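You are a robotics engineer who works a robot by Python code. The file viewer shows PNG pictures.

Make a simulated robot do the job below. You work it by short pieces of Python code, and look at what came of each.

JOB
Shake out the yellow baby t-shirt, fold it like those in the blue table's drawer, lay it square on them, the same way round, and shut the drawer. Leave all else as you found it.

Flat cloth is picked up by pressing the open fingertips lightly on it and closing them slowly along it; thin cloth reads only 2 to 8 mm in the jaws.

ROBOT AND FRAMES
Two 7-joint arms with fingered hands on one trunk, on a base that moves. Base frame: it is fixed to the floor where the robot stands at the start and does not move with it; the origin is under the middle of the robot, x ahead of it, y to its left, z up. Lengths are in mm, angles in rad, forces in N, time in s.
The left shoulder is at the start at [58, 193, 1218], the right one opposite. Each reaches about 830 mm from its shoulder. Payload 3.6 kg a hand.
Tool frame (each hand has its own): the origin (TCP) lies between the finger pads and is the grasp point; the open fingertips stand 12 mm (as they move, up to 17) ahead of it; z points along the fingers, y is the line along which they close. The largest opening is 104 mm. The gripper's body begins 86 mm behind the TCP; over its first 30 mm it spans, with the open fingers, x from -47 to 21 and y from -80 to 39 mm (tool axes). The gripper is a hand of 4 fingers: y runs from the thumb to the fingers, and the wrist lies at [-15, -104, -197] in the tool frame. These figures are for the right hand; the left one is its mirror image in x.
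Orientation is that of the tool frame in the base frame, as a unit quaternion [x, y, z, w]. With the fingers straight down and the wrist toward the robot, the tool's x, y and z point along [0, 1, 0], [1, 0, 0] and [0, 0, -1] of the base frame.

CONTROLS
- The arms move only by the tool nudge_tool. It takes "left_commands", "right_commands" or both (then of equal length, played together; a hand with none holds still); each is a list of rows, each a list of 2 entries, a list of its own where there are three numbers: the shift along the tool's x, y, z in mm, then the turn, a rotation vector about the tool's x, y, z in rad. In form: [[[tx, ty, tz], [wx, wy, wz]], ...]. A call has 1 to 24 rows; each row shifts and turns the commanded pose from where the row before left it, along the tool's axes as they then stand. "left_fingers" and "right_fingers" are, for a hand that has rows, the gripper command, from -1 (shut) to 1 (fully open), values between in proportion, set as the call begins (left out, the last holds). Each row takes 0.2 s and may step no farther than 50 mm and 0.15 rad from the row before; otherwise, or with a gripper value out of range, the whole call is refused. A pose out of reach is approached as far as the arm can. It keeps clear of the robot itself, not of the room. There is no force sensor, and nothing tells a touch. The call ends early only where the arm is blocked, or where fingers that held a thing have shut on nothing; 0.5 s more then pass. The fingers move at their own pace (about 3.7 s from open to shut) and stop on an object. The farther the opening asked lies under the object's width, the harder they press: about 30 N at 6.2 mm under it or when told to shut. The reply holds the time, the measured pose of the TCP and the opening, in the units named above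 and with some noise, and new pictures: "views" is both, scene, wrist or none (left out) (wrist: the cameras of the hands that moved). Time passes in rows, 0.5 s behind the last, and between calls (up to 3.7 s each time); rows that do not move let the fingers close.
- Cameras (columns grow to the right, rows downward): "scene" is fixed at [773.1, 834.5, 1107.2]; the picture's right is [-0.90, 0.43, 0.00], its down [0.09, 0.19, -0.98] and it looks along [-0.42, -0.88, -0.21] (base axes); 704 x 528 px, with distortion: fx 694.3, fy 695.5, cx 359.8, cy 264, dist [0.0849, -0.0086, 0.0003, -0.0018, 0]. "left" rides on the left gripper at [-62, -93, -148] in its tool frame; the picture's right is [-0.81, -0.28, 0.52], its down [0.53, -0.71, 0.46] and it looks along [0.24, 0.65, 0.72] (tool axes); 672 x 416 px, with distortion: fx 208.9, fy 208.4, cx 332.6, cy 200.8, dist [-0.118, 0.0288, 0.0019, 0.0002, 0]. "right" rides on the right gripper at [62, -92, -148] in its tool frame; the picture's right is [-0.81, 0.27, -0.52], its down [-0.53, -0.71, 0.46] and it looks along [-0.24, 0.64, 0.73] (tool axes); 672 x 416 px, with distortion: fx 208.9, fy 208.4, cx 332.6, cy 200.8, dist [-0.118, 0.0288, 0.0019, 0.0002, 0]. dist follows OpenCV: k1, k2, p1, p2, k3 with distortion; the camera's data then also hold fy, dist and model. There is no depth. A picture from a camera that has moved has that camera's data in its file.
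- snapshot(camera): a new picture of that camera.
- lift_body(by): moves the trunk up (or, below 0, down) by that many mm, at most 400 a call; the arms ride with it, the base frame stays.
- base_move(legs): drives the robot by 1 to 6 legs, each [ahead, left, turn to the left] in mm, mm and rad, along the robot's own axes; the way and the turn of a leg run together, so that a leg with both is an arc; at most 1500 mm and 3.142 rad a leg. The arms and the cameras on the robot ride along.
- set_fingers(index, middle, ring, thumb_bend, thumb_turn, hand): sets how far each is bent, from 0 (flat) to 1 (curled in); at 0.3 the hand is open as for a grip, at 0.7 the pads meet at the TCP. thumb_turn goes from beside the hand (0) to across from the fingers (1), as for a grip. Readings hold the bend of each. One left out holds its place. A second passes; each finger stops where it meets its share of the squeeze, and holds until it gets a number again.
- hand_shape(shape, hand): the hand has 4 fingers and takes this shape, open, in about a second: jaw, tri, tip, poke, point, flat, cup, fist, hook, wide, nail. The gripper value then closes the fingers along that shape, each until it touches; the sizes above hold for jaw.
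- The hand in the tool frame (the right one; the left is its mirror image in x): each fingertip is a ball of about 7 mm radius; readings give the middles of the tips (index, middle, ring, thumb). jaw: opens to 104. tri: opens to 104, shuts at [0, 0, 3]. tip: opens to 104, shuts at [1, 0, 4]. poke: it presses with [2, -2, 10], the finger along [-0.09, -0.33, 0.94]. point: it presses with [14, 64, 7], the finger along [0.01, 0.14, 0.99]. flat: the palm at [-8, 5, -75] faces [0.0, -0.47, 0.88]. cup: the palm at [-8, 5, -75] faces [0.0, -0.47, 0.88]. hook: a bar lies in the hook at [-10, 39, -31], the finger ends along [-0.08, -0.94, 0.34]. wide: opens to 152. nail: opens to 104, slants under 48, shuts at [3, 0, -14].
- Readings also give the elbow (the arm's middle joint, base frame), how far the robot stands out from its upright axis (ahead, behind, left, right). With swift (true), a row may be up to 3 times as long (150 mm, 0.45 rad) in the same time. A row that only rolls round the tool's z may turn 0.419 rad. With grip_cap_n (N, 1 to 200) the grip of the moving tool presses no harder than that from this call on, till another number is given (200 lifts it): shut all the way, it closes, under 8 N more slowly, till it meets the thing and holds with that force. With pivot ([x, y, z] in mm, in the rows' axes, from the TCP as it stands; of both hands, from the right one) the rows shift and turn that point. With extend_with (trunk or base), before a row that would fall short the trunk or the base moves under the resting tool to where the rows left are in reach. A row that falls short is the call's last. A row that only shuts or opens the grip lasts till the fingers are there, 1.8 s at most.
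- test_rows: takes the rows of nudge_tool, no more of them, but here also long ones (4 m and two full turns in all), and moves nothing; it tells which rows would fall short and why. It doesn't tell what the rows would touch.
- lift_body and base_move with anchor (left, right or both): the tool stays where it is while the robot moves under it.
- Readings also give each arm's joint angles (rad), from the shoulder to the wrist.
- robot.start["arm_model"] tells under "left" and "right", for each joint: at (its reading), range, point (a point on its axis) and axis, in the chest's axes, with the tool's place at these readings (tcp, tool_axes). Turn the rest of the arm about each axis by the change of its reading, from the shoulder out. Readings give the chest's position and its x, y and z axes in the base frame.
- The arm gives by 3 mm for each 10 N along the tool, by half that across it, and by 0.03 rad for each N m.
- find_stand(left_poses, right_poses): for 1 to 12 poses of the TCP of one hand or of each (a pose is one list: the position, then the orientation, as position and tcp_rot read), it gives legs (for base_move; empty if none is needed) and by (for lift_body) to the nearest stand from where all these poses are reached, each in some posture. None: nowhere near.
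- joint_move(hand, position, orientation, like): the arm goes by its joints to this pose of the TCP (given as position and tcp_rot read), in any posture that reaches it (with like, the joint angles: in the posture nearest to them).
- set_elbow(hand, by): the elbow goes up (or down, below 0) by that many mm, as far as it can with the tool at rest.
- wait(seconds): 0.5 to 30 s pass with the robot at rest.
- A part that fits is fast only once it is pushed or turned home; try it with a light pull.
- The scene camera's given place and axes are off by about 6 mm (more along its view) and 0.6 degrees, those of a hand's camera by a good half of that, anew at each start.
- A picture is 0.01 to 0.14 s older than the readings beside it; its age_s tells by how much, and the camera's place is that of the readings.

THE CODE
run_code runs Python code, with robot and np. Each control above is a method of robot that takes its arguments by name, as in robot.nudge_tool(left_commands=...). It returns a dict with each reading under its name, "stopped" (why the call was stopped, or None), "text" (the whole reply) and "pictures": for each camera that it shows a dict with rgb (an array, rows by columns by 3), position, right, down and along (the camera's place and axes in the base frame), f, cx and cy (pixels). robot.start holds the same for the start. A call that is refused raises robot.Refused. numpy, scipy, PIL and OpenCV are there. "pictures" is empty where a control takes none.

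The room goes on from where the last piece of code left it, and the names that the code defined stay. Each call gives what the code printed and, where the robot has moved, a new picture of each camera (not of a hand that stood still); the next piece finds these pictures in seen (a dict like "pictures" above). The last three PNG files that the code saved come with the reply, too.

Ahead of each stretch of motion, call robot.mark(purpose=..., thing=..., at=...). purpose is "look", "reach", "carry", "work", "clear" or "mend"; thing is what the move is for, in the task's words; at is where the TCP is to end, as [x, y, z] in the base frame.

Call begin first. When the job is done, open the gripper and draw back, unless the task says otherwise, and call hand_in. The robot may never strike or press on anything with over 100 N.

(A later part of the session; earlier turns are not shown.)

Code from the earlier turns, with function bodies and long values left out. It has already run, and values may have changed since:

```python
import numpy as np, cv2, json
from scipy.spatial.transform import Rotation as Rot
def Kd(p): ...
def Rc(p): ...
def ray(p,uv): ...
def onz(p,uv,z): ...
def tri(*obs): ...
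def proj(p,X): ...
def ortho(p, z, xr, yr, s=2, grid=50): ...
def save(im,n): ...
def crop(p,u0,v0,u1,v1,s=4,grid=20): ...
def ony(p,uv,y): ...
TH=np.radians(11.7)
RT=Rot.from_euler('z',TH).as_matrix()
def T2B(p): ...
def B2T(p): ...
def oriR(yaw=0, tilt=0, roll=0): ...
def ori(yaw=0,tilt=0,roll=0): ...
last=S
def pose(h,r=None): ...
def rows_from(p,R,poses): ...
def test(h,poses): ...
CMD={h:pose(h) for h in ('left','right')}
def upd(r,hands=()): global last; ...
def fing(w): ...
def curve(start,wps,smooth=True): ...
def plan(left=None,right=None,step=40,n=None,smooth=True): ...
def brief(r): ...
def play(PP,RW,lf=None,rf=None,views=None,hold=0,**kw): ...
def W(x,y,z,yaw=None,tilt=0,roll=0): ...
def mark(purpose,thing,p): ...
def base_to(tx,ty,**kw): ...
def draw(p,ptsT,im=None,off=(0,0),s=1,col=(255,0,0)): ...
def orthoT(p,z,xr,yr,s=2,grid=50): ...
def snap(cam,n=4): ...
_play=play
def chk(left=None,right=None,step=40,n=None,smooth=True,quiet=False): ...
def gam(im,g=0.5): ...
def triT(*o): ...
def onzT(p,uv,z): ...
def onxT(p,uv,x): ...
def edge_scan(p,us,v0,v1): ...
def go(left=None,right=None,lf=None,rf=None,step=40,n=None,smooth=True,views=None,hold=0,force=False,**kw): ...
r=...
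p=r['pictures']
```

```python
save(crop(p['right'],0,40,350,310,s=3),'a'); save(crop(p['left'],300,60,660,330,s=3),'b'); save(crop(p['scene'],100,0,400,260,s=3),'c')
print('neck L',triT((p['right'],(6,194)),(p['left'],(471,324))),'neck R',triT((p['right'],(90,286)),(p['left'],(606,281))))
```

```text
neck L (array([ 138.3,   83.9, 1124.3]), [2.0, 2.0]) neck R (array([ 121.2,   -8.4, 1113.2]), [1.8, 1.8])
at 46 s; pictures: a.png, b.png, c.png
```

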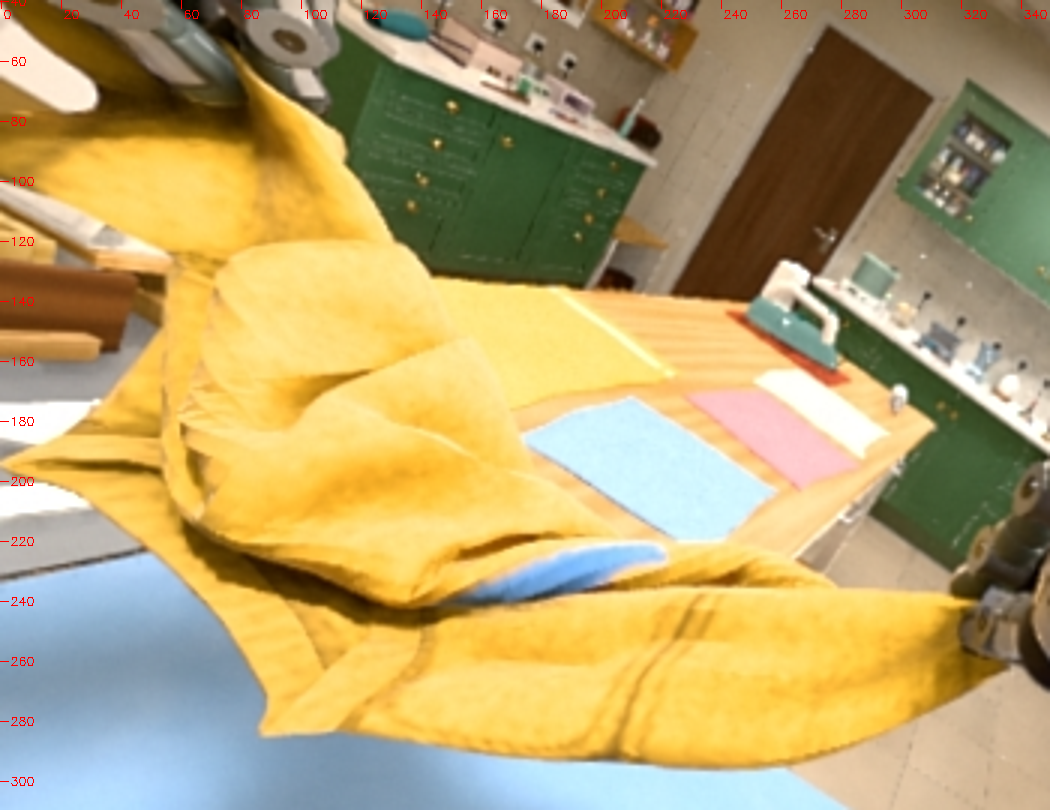

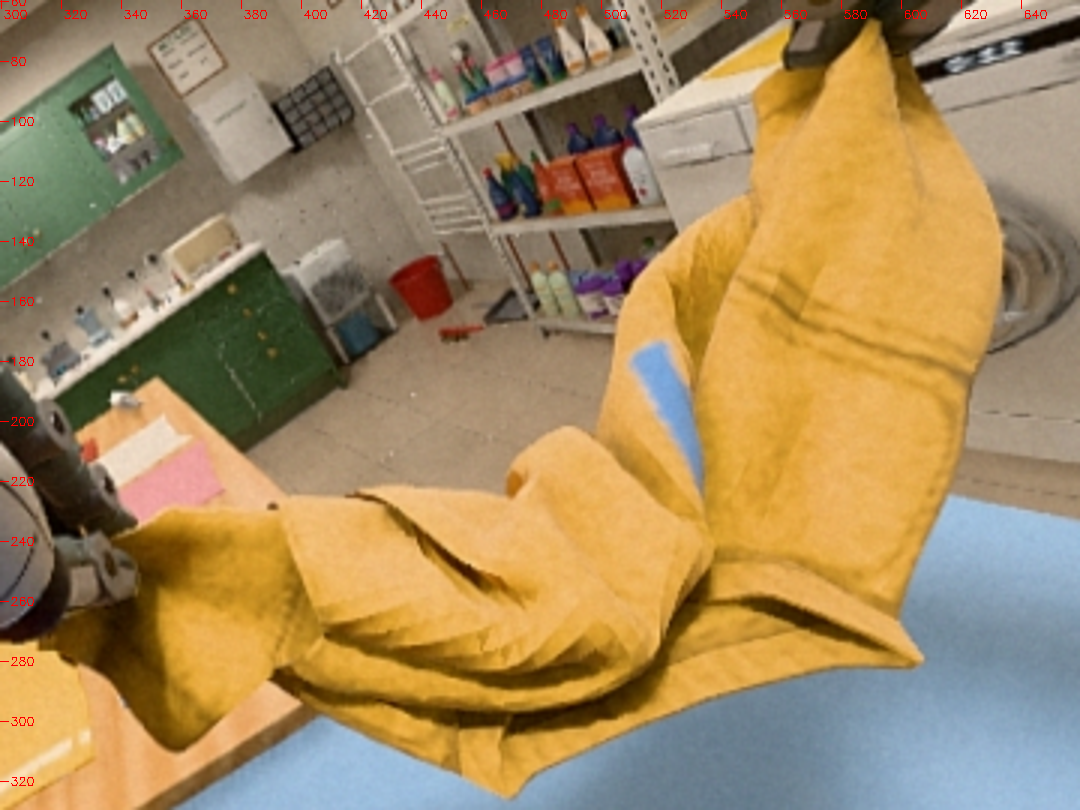

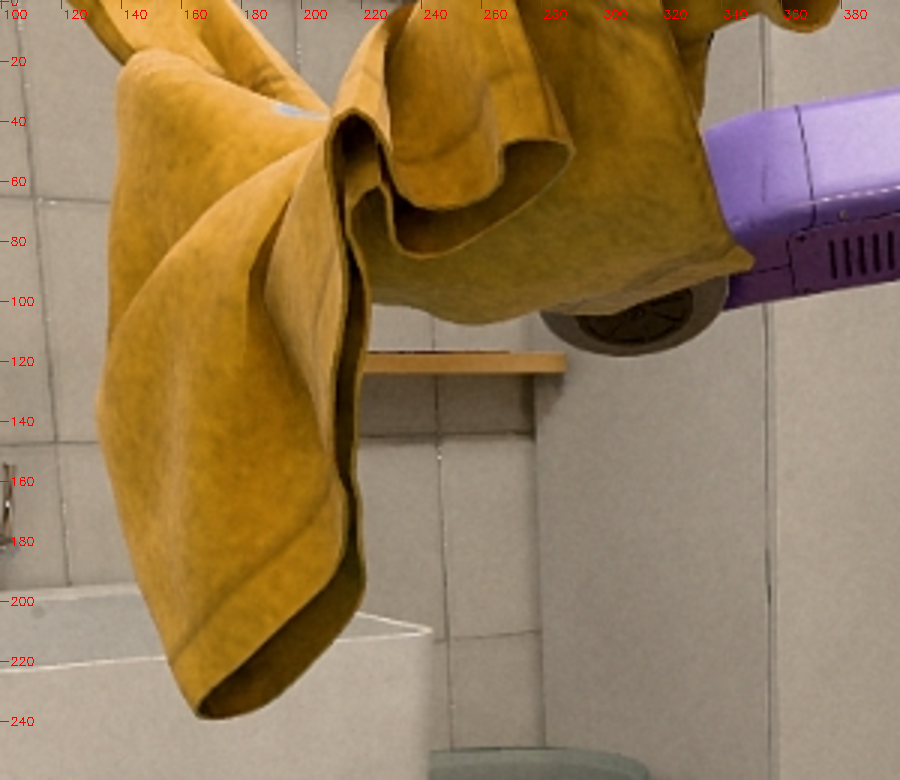

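```python
def swift(seqL,seqR,views='both'):
    PP={'left':seqL,'right':seqR}; RW={h:rows_from(*CMD[h],PP[h]) for h in PP}
    t=robot.test_rows(left_commands=RW['left'],right_commands=RW['right'])['text']
    if 'fall short' in t: print(t); raise RuntimeError
    return _play(PP,RW,None,None,views,0,swift=True)
mark('work',"yellow t-shirt (shake out)",(190,-155,1215))
seq=[(185,150,1265,38),(175,155,1330,45),(175,155,1330,45),(225,155,1200,22),(225,155,1200,22),(175,155,1330,45),(175,155,1330,45),(225,155,1200,22),(225,155,1200,22),(175,155,1330,45),(175,155,1330,45),(225,155,1200,22),(225,155,1200,22),(205,155,1210,25),(190,155,1215,28),(190,155,1215,28),(190,155,1215,28)]
r=swift([W(x,y,z,-10,t) for x,y,z,t in seq],[W(x,-y,z,10,t) for x,y,z,t in seq])
p=r['pictures']
```

```text
t=49.9 stopped=None
 left: T[ 188.9  155.8 1215.6] cmdT[ 190.  155. 1215.] w=0.0 rot.err=0.003 elbowT[-118.  342. 1121.]
 right: T[ 189.3 -155.1 1215.4] cmdT[ 190. -155. 1215.] w=0.0 rot.err=0.003 elbowT[-137. -389. 1176.]
at 50 s; pictures: scene, right, left
```

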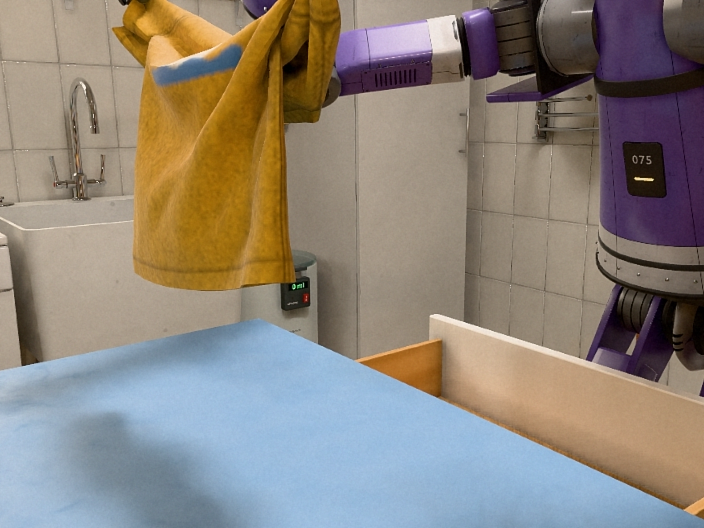

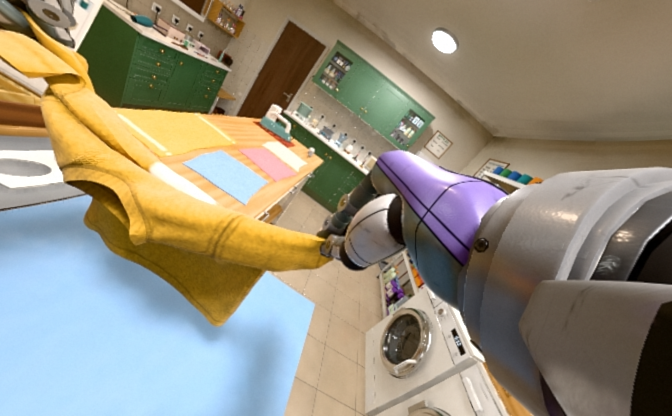

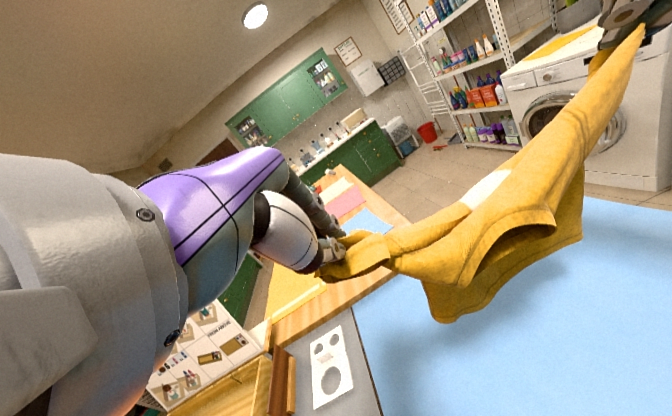

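```python
PH=dict(p)
print('hem L',triT((p['scene'],(297,282)),(p['right'],(87,222)),(p['left'],(445,323))))
print('hem R',triT((p['scene'],(135,272)),(p['right'],(217,326)),(p['left'],(583,240))))
def base_path(pts,**kw):
    x,y,hd=last['robot x, y, heading']; cur=np.array([x,y]); legs=[]
    for tx,ty,hdeg in pts:
        g=T2B((tx,ty,0))[:2]; th=TH+np.radians(hdeg)-hd
        c,s=np.cos(hd),np.sin(hd); d=np.array([[c,s],[-s,c]])@(g-cur)
        V=np.eye(2) if abs(th)<1e-4 else np.array([[np.sin(th)/th,-(1-np.cos(th))/th],[(1-np.cos(th))/th,np.sin(th)/th]])
        a=np.linalg.solve(V,d); legs.append([float(a[0]),float(a[1]),float(th)]); cur=g; hd+=th
    print(np.round(legs,2))
    r=robot.base_move(legs=legs,**kw); upd(r,('left','right'))
    print(r['stopped'],B2T(list(r['robot x, y, heading'][:2])+[0]),np.degrees(r['robot x, y, heading'][2]-TH)); return r
mark('carry',"yellow t-shirt",(355,5,1215))
r=base_path([(-490,-400,10),(-200,-660,55),(200,-620,90)])
brief(r)
```

```text
hem L (array([208.4, 117. , 995.6]), [2.9, 4.3, 1.9])
hem R (array([ 222.5, -120.2,  958.1]), [9.8, 3.1, 8.5])
[[ -89.47 -397.96    0.17]
 [ 107.63 -384.92    0.79]
 [ 160.92 -375.27    0.61]]
None [ 203.235 -631.637    0.   ] 89.48434662010338
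t=61.1 stopped=None
 left: T[  55.5   -5.5 1216. ] cmdT[  55.5   -5.5 1216. ] w=0.0 rot.err=0.000 elbowT[-132. -311. 1122.]
 right: T[ 365.9   -8.1 1215.7] cmdT[ 365.9   -8.1 1215.7] w=0.0 rot.err=0.000 elbowT[ 598. -336. 1176.]
at 61 s; pictures: scene, right, left
```

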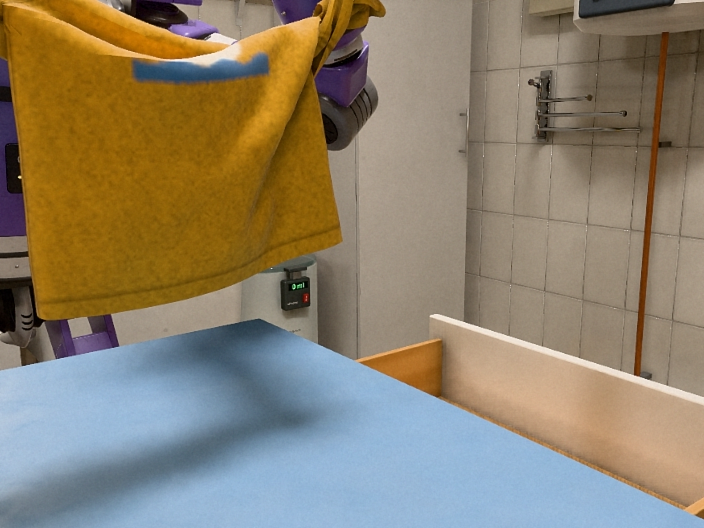

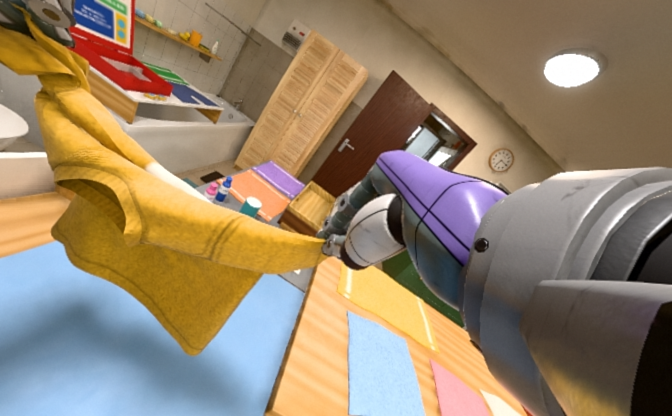

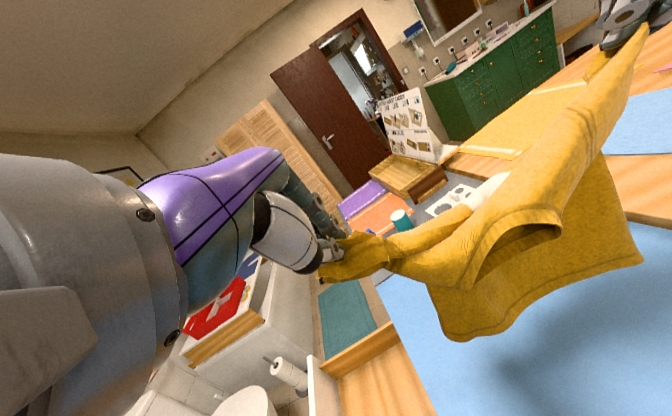

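```python
p=dict(seen)
XC=205.
def WS(a,l,z,yaw=None,tilt=0,roll=0): return W(XC-l,a,z,None if yaw is None else yaw+90,tilt,roll)
def T2S(t): return np.array([t[1],XC-t[0],t[2]]).round(1)
def triS(*o):
    X,e=triT(*o); return T2S(X),e
def onzS(p,uv,z): return T2S(onzT(p,uv,z))
def markS(purpose,thing,s): mark(purpose,thing,(XC-s[1],s[0],s[2]))
def orthoS(p,z,ar,lr,s=2,grid=50):
    M=np.array([[0,1,0],[-1,0,0],[0,0,1.]])
    q=dict(p); q['position']=M@(B2T(p['position'])-[XC,0,0])
    for k in ('right','down','along'): q[k]=M@(np.array(p[k])@RT)
    return ortho(q,z,ar,lr,s,grid)
def brief(r):
    s=f"t={r['t']} stopped={r['stopped']}"
    for h in ('left','right'):
        p,R=pose(h,r); s+=f"\n {h}: T{B2T(p).round(1)} S{T2S(B2T(p))} cmdS{T2S(B2T(CMD[h][0]))} w={r[h+'_grip_width']} rot.err={Rot.from_matrix(R.T@CMD[h][1]).magnitude():.3f} elbowT{B2T(r[h+'_elbow']).round()}"
    print(s)
brief(last)
print('neck R',triS((p['right'],(128,246)),(p['left'],(563,236))),'neck L',triS((p['right'],(52,182)),(p['left'],(466,293))))
print('hem L',triS((p['scene'],(342,241)),(p['right'],(51,232)),(p['left'],(452,340))),'hem R',triS((p['scene'],(38,318)),(p['right'],(193,355)),(p['left'],(643,261))))
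save(crop(p['right'],0,10,350,370,s=3),'a'); save(crop(p['left'],300,10,672,360,s=3),'b')
```

```text
t=61.1 stopped=None
 left: T[  55.5   -5.5 1216. ] S[  -5.5  149.5 1216. ] cmdS[  -5.5  149.5 1216. ] w=0.0 rot.err=0.000 elbowT[-132. -311. 1122.]
 right: T[ 365.9   -8.1 1215.7] S[  -8.1 -160.9 1215.7] cmdS[  -8.1 -160.9 1215.7] w=0.0 rot.err=0.000 elbowT[ 598. -336. 1176.]
neck R (array([ -48.7,  -19. , 1106.8]), [2.1, 2.1]) neck L (array([ -35.9,   79.1, 1102.3]), [1.2, 1.2])
hem L (array([ -6.6, 118.9, 988.7]), [7.2, 5.8, 1.6]) hem R (array([ -28.6, -125.2,  959.6]), [4.2, 4.7, 3.6])
at 61 s; pictures: a.png, b.png
```

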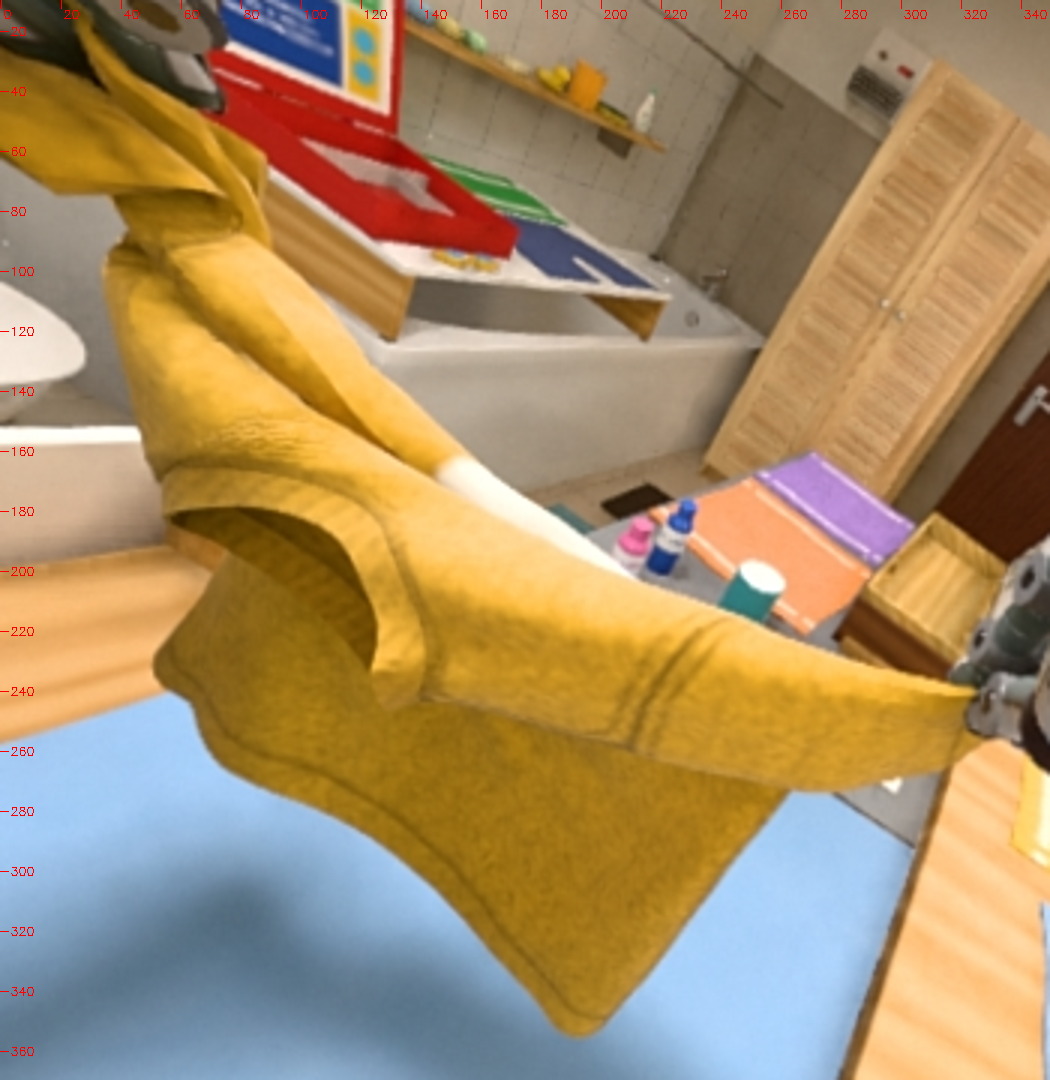

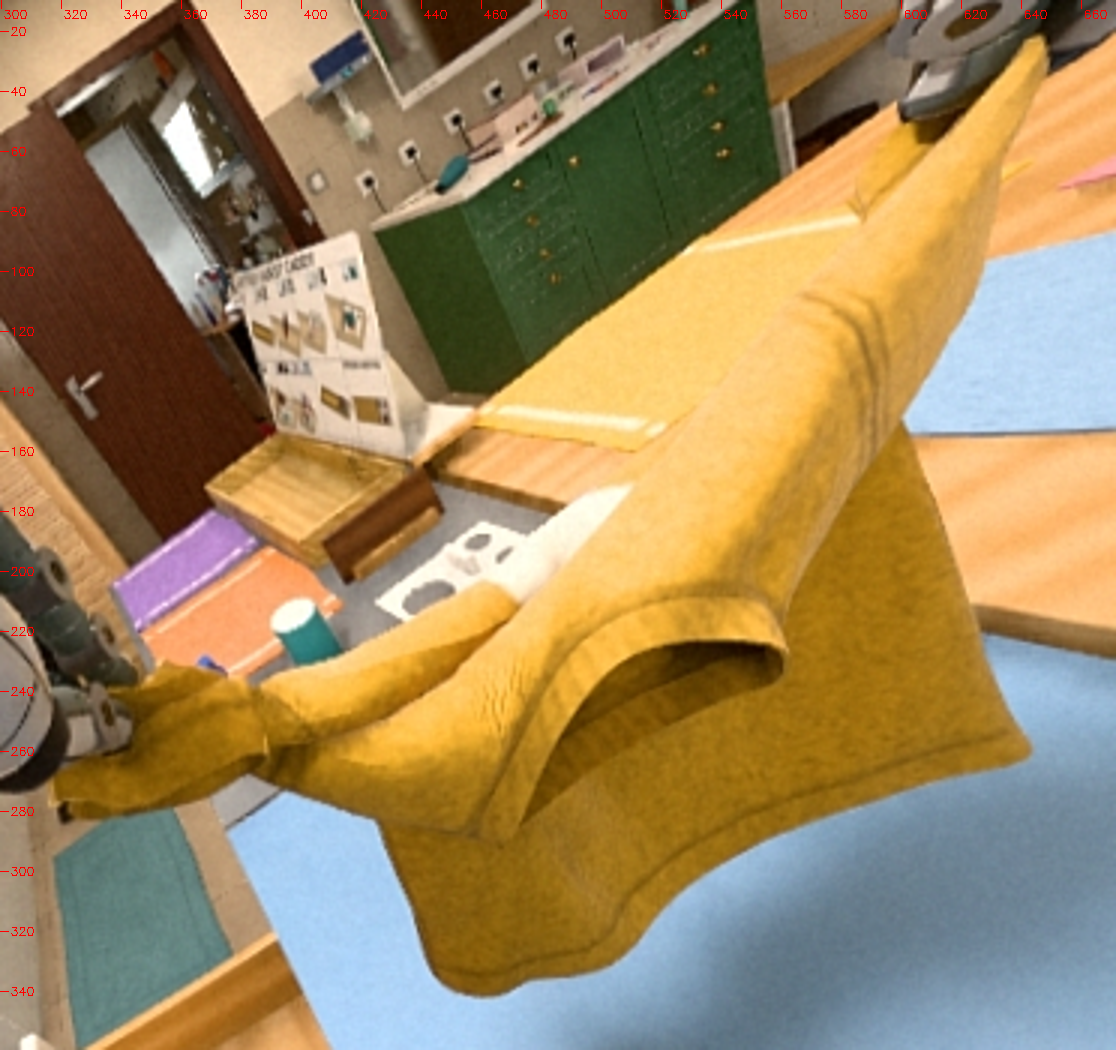

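```python
markS('carry',"yellow t-shirt",(-100,-180,866))
path=[(25,1110,24),(10,1060,20),(-70,1005,12),(-150,962,6),(-152,930,4),(-125,890,2),(-98,866,0)]
sp=[155,155,155,157,160,163,164]
r=go(left=[WS(a,s-18,z,-10,t) for (a,z,t),s in zip(path,sp)],right=[WS(a,-s-18,z,10,t) for (a,z,t),s in zip(path,sp)],step=26,views='both')
p=r['pictures']
save(orthoS(p['right'],845,(-300,150),(-260,260),s=2),'a'); save(orthoS(p['left'],845,(-300,150),(-260,260),s=2),'b')
```

```text
t=65.8 stopped=None
 left: T[ 59.8 -97.7 866.1] S[-97.7 145.2 866.1] cmdS[-98. 146. 866.] w=0.0 rot.err=0.006 elbowT[-146. -418.  997.]
 right: T[388.2 -97.5 865.9] S[ -97.5 -183.2  865.9] cmdS[ -98. -182.  866.] w=0.0 rot.err=0.003 elbowT[ 617. -410. 1067.]
at 66 s; pictures: scene, right, left, a.png, b.png
```

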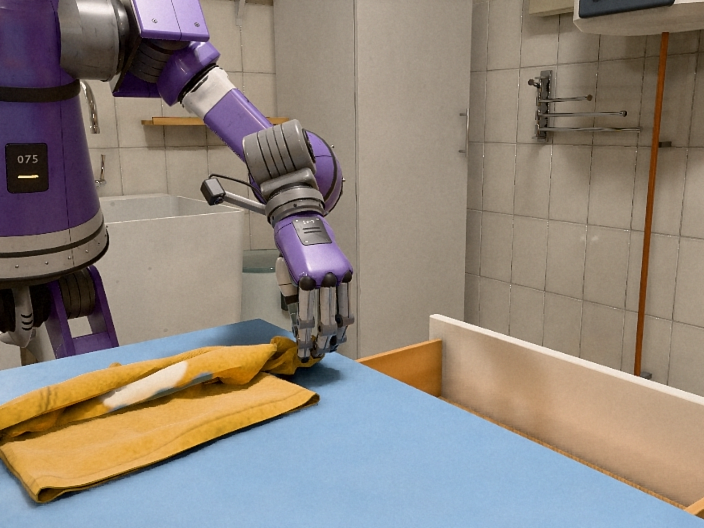

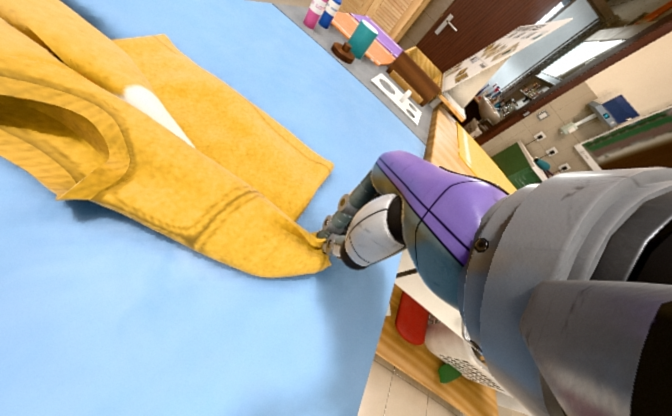

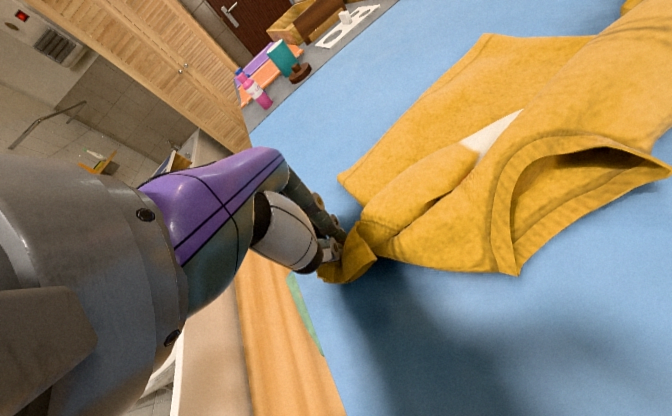

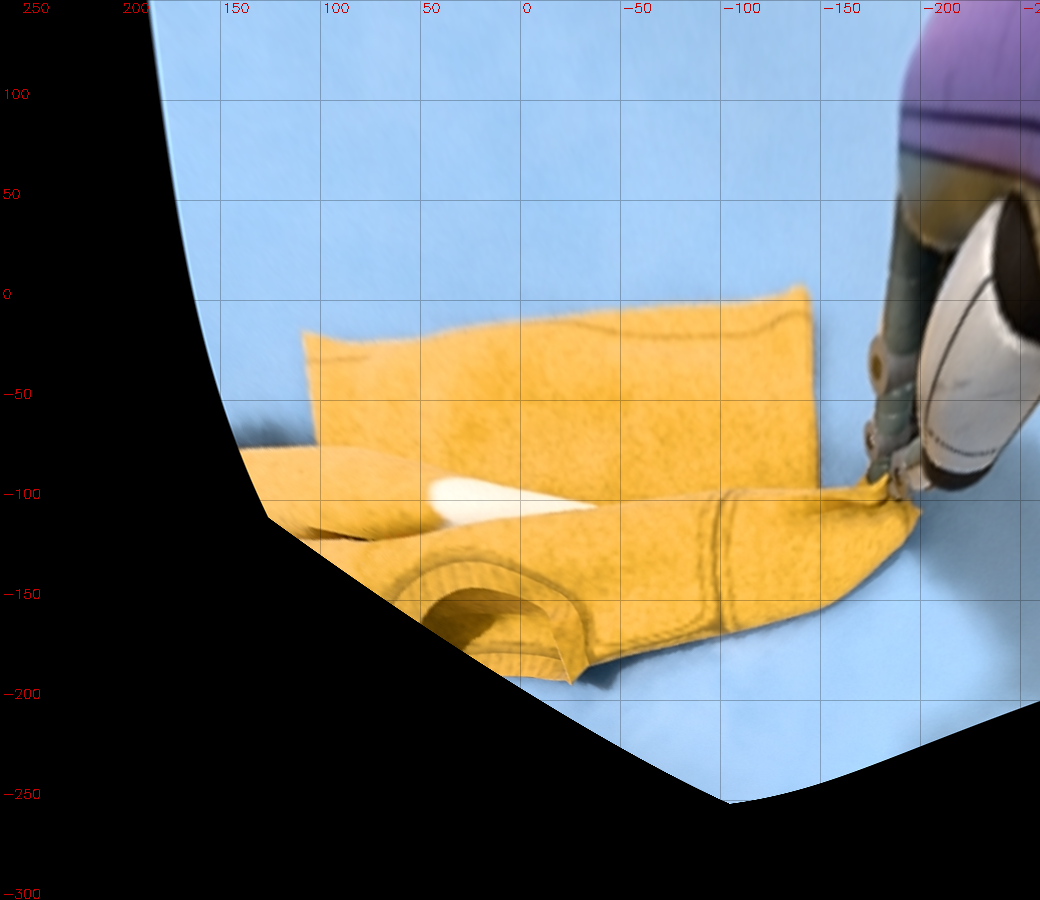

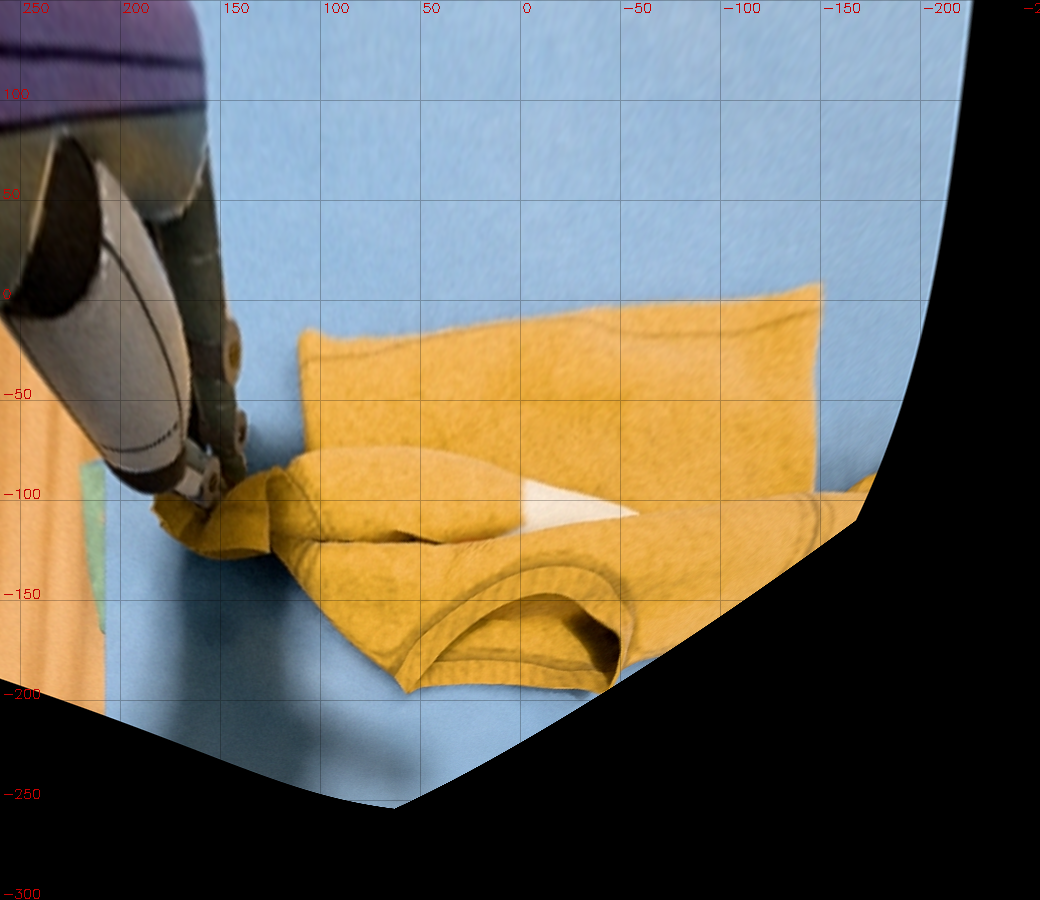

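```python
markS('reach',"yellow t-shirt's shoulders",(-160,-105,905))
r=go(left=[WS(-98,147,868,-10,0)],right=[WS(-98,-183,868,10,0)],lf=44,rf=44,n=1,hold=4)
r=go(left=[WS(-105,155,905,-15,0),WS(-160,125,915,-25,0)],right=[WS(-105,-185,905,5,0),WS(-172,-115,915,10,0)],step=25)
RB=snap('right');LB=snap('left');SB=snap('scene',2)
save(orthoS(RB,845,(-260,50),(-240,220),s=2.3,grid=20),'a'); save(orthoS(LB,845,(-260,50),(-240,220),s=2.3,grid=20),'b')
```

```text
t=67.2 stopped=None
 left: T[ 58.9 -98.1 867.7] S[-98.1 146.1 867.7] cmdS[-98. 147. 868.] w=44.5 rot.err=0.005 elbowT[-147. -419.  997.]
 right: T[388.7 -98.2 867.9] S[ -98.2 -183.7  867.9] cmdS[ -98. -183.  868.] w=44.5 rot.err=0.003 elbowT[ 618. -411. 1067.]
t=68.9 stopped=None
 left: T[  80.8 -160.2  914.7] S[-160.2  124.2  914.7] cmdS[-160.  125.  915.] w=44.5 rot.err=0.002 elbowT[-180. -432. 1014.]
 right: T[ 320.6 -172.   914.4] S[-172.  -115.6  914.4] cmdS[-172. -115.  915.] w=44.9 rot.err=0.002 elbowT[ 608. -402. 1062.]
at 69 s; pictures: scene, right, left, a.png, b.png
```

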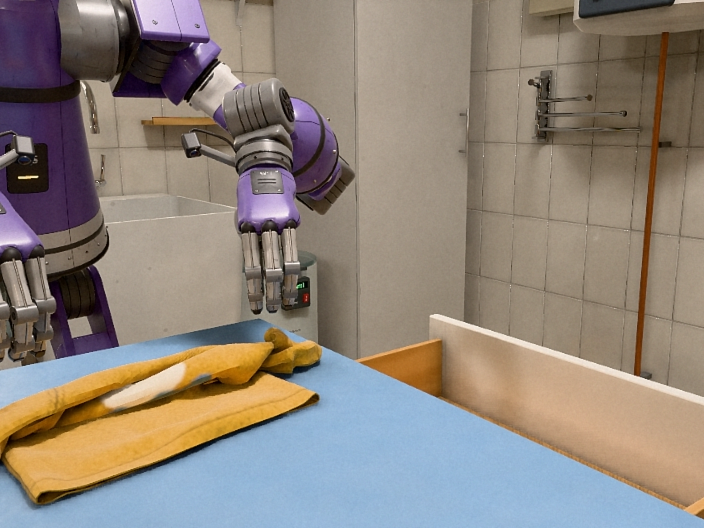

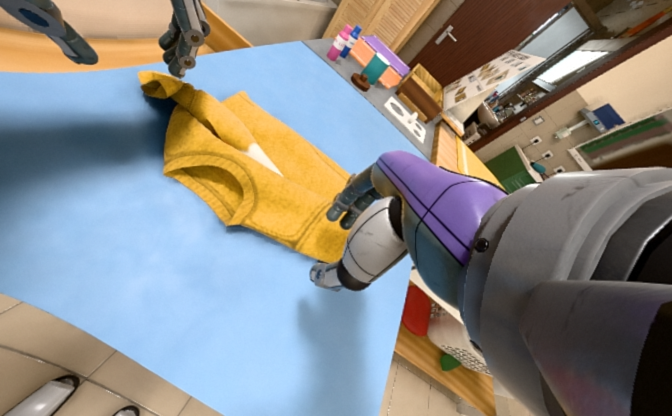

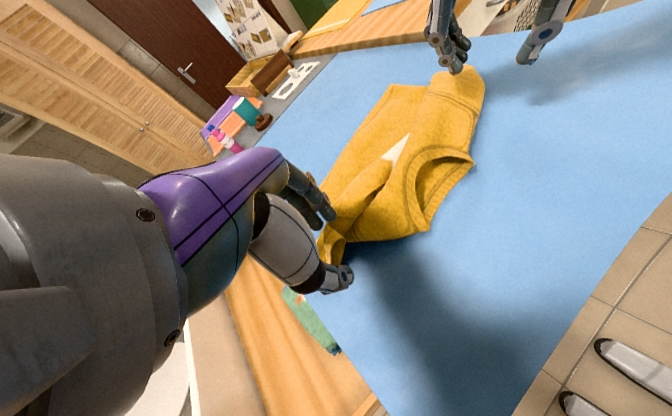

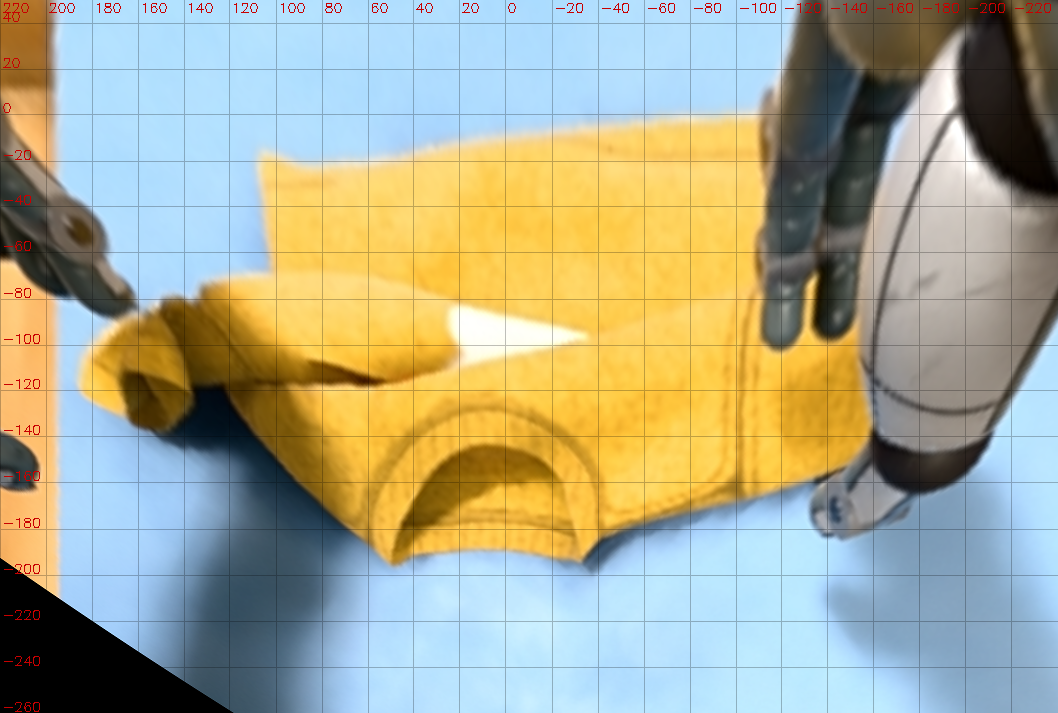

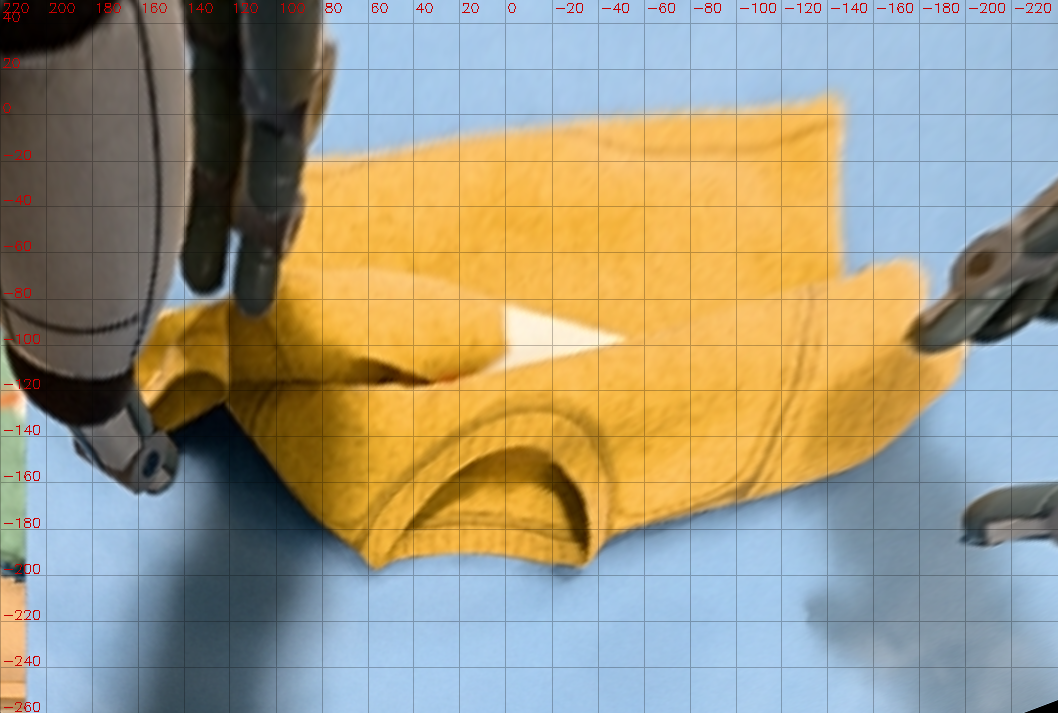

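```python
print(triS((RB,(164,174)),(LB,(427,232))),triS((RB,(227,226)),(LB,(475,163))))
markS('reach',"yellow t-shirt's shoulders",(-164,-82,850))
r=go(left=[WS(-158,88,880,-40,0),WS(-156,83,850,-42,0)],right=[WS(-165,-85,880,13,0),WS(-164,-82,850,14,0)],lf=34,rf=34,step=14)
r=go(left=[WS(-156,83,850,-42,0)],right=[WS(-164,-82,850,14,0)],lf=0,rf=0,n=1,hold=5,views='both')
print(r['left_fingertips'],r['right_fingertips'])
save(crop(r['pictures']['right'],230,140,400,310,s=5),'a'); save(crop(r['pictures']['left'],270,140,440,310,s=5),'b')
```

```text
(array([-191.1,   57. ,  830.7]), [1.3, 1.3]) (array([-196. ,  -33.9,  847. ]), [1.4, 1.4])
t=71.2 stopped=None
 left: T[ 123.5 -155.   854.4] S[-155.    81.5  854.4] cmdS[-156.   83.  850.] w=33.5 rot.err=0.015 elbowT[-159. -428. 1000.]
 right: T[ 287.5 -162.8  856.4] S[-162.8  -82.5  856.4] cmdS[-164.  -82.  850.] w=33.1 rot.err=0.016 elbowT[ 583. -399. 1036.]
t=74.5 stopped=None
 left: T[ 123.6 -155.7  853.5] S[-155.7   81.4  853.5] cmdS[-156.   83.  850.] w=0.0 rot.err=0.013 elbowT[-158. -427. 1000.]
 right: T[ 286.1 -163.5  854.4] S[-163.5  -81.1  854.4] cmdS[-164.  -82.  850.] w=0.0 rot.err=0.005 elbowT[ 581. -398. 1035.]
[[-7.0, 4.7, 4.4], [10.4, 2.3, 2.1], [28.0, 0.0, 0.0], [-0.7, -7.1, 3.5]] [[6.2, 2.1, 4.4], [-11.7, 4.2, 3.5], [-28.7, -0.1, -0.4], [-2.2, -5.5, 4.1]]
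at 75 s; pictures: scene, right, left, a.png, b.png
```

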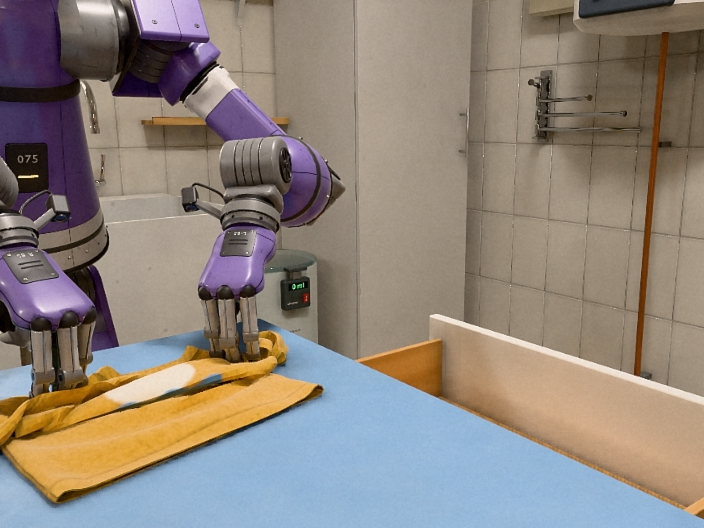

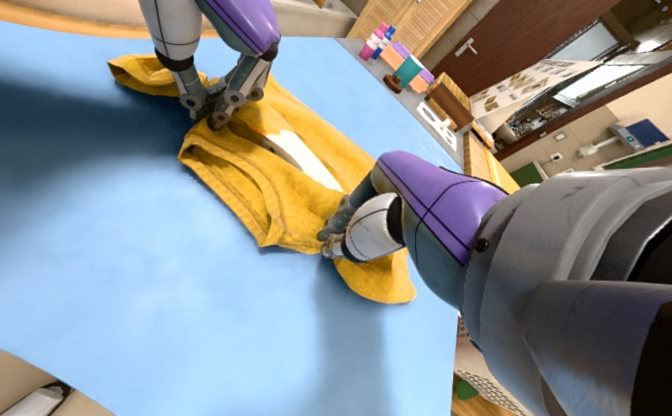

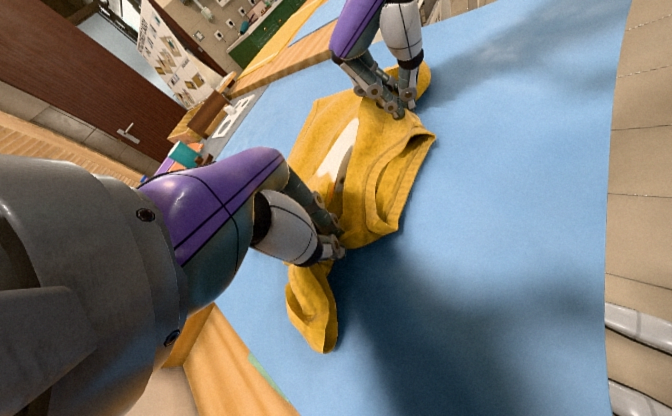

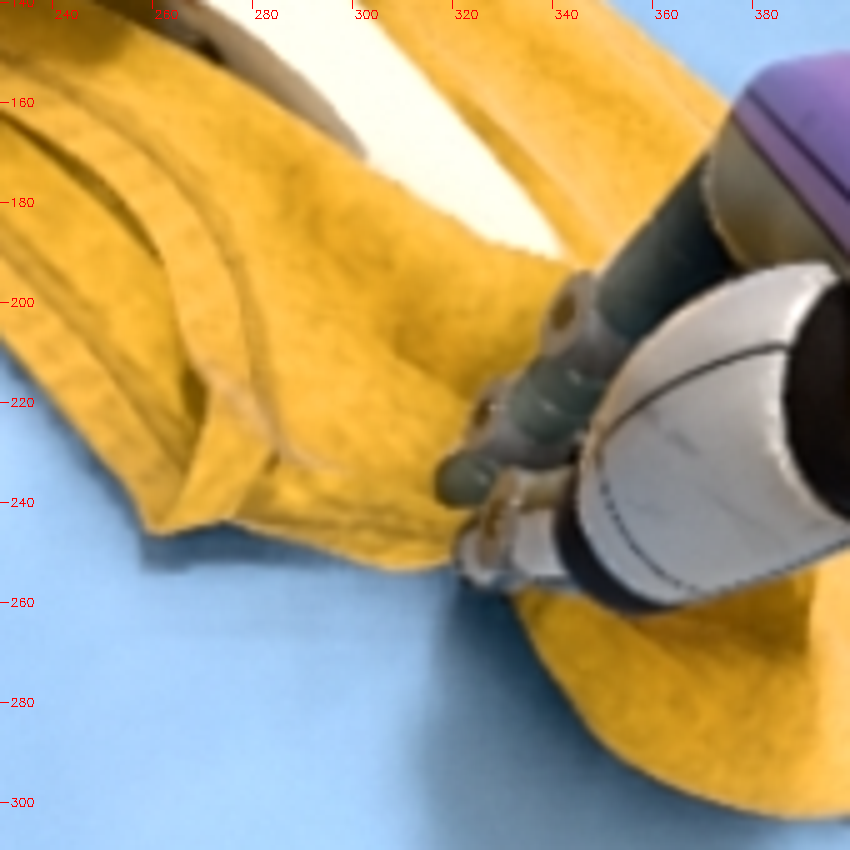

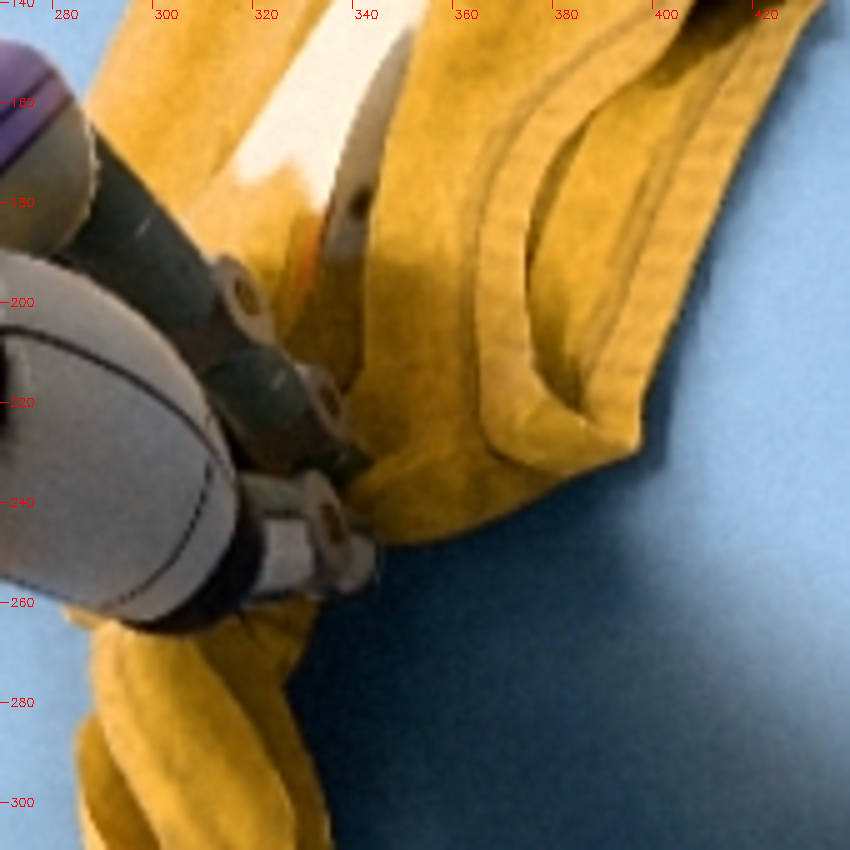

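```python
markS('work',"yellow t-shirt (shake out)",(-150,-85,970))
r=go(left=[WS(-155,83,875,-36,0),WS(-150,85,970,-20,0)],right=[WS(-163,-82,875,14,0),WS(-150,-85,970,20,0)],step=18,views='both')
print(r['left_fingertips'],r['right_fingertips'])
```

```text
t=76.8 stopped=None
 left: T[ 121.1 -150.1  970.5] S[-150.1   83.9  970.5] cmdS[-150.   85.  970.] w=0.0 rot.err=0.004 elbowT[-134. -382. 1016.]
 right: T[ 290.2 -150.   970. ] S[-150.   -85.2  970. ] cmdS[-150.  -85.  970.] w=0.0 rot.err=0.002 elbowT[ 590. -364. 1086.]
[[-7.0, 4.7, 4.4], [10.6, 2.7, 1.9], [28.0, 0.0, 0.0], [-0.1, -6.7, 4.0]] [[6.2, 2.1, 4.4], [-11.0, 4.7, 4.0], [-28.7, -0.1, -0.4], [-2.2, -5.5, 4.1]]
at 77 s; pictures: scene, right, left
```

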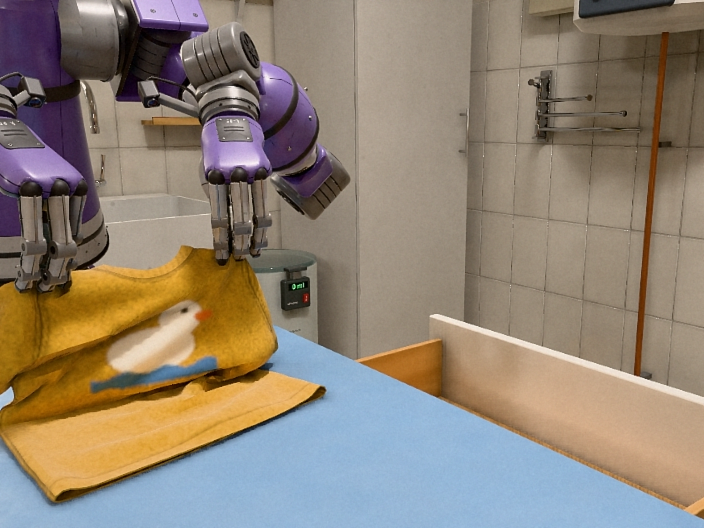

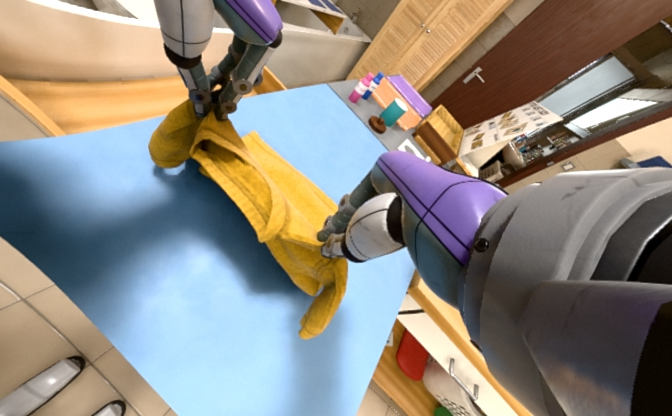

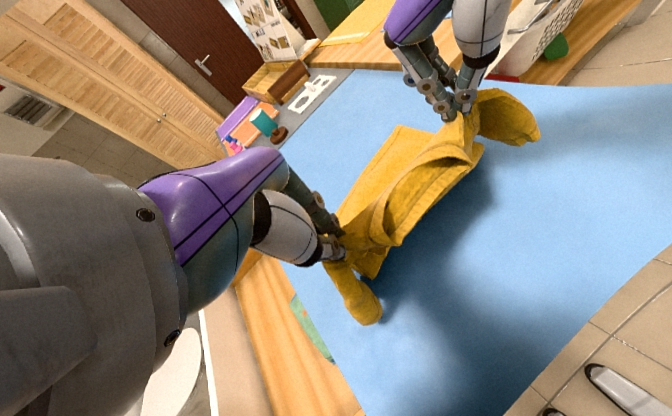

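```python
markS('work',"yellow t-shirt (shake out)",(-130,-88,1235))
r=go(left=[WS(-135,87,1100,-20,5),WS(-130,88,1240,-20,10)],right=[WS(-135,-87,1100,20,5),WS(-130,-88,1240,20,10)],step=42)
seq=[(-135,1320,16),(-135,1320,16),(-125,1215,4),(-125,1215,4),(-135,1320,16),(-135,1320,16),(-125,1215,4),(-125,1215,4),(-130,1215,5),(-130,1215,5),(-130,1215,5)]
r=swift([WS(a,88,z,-20,t) for a,z,t in seq],[WS(a,-88,z,20,t) for a,z,t in seq])
p=r['pictures']
```

```text
t=78.9 stopped=None
 left: T[ 118.1 -130.4 1240.3] S[-130.4   86.9 1240.3] cmdS[-130.   88. 1240.] w=0.0 rot.err=0.003 elbowT[-151. -303. 1221.]
 right: T[ 294.3 -129.9 1240.3] S[-129.9  -89.3 1240.3] cmdS[-130.  -88. 1240.] w=0.0 rot.err=0.002 elbowT[ 559. -305. 1218.]
t=81.5 stopped=None
 left: T[ 118.  -130.4 1215.2] S[-130.4   87.  1215.2] cmdS[-130.   88. 1215.] w=0.0 rot.err=0.001 elbowT[-152. -304. 1221.]
 right: T[ 293.9 -130.2 1215.1] S[-130.2  -88.9 1215.1] cmdS[-130.  -88. 1215.] w=0.0 rot.err=0.005 elbowT[ 566. -309. 1223.]
at 82 s; pictures: scene, right, left
```

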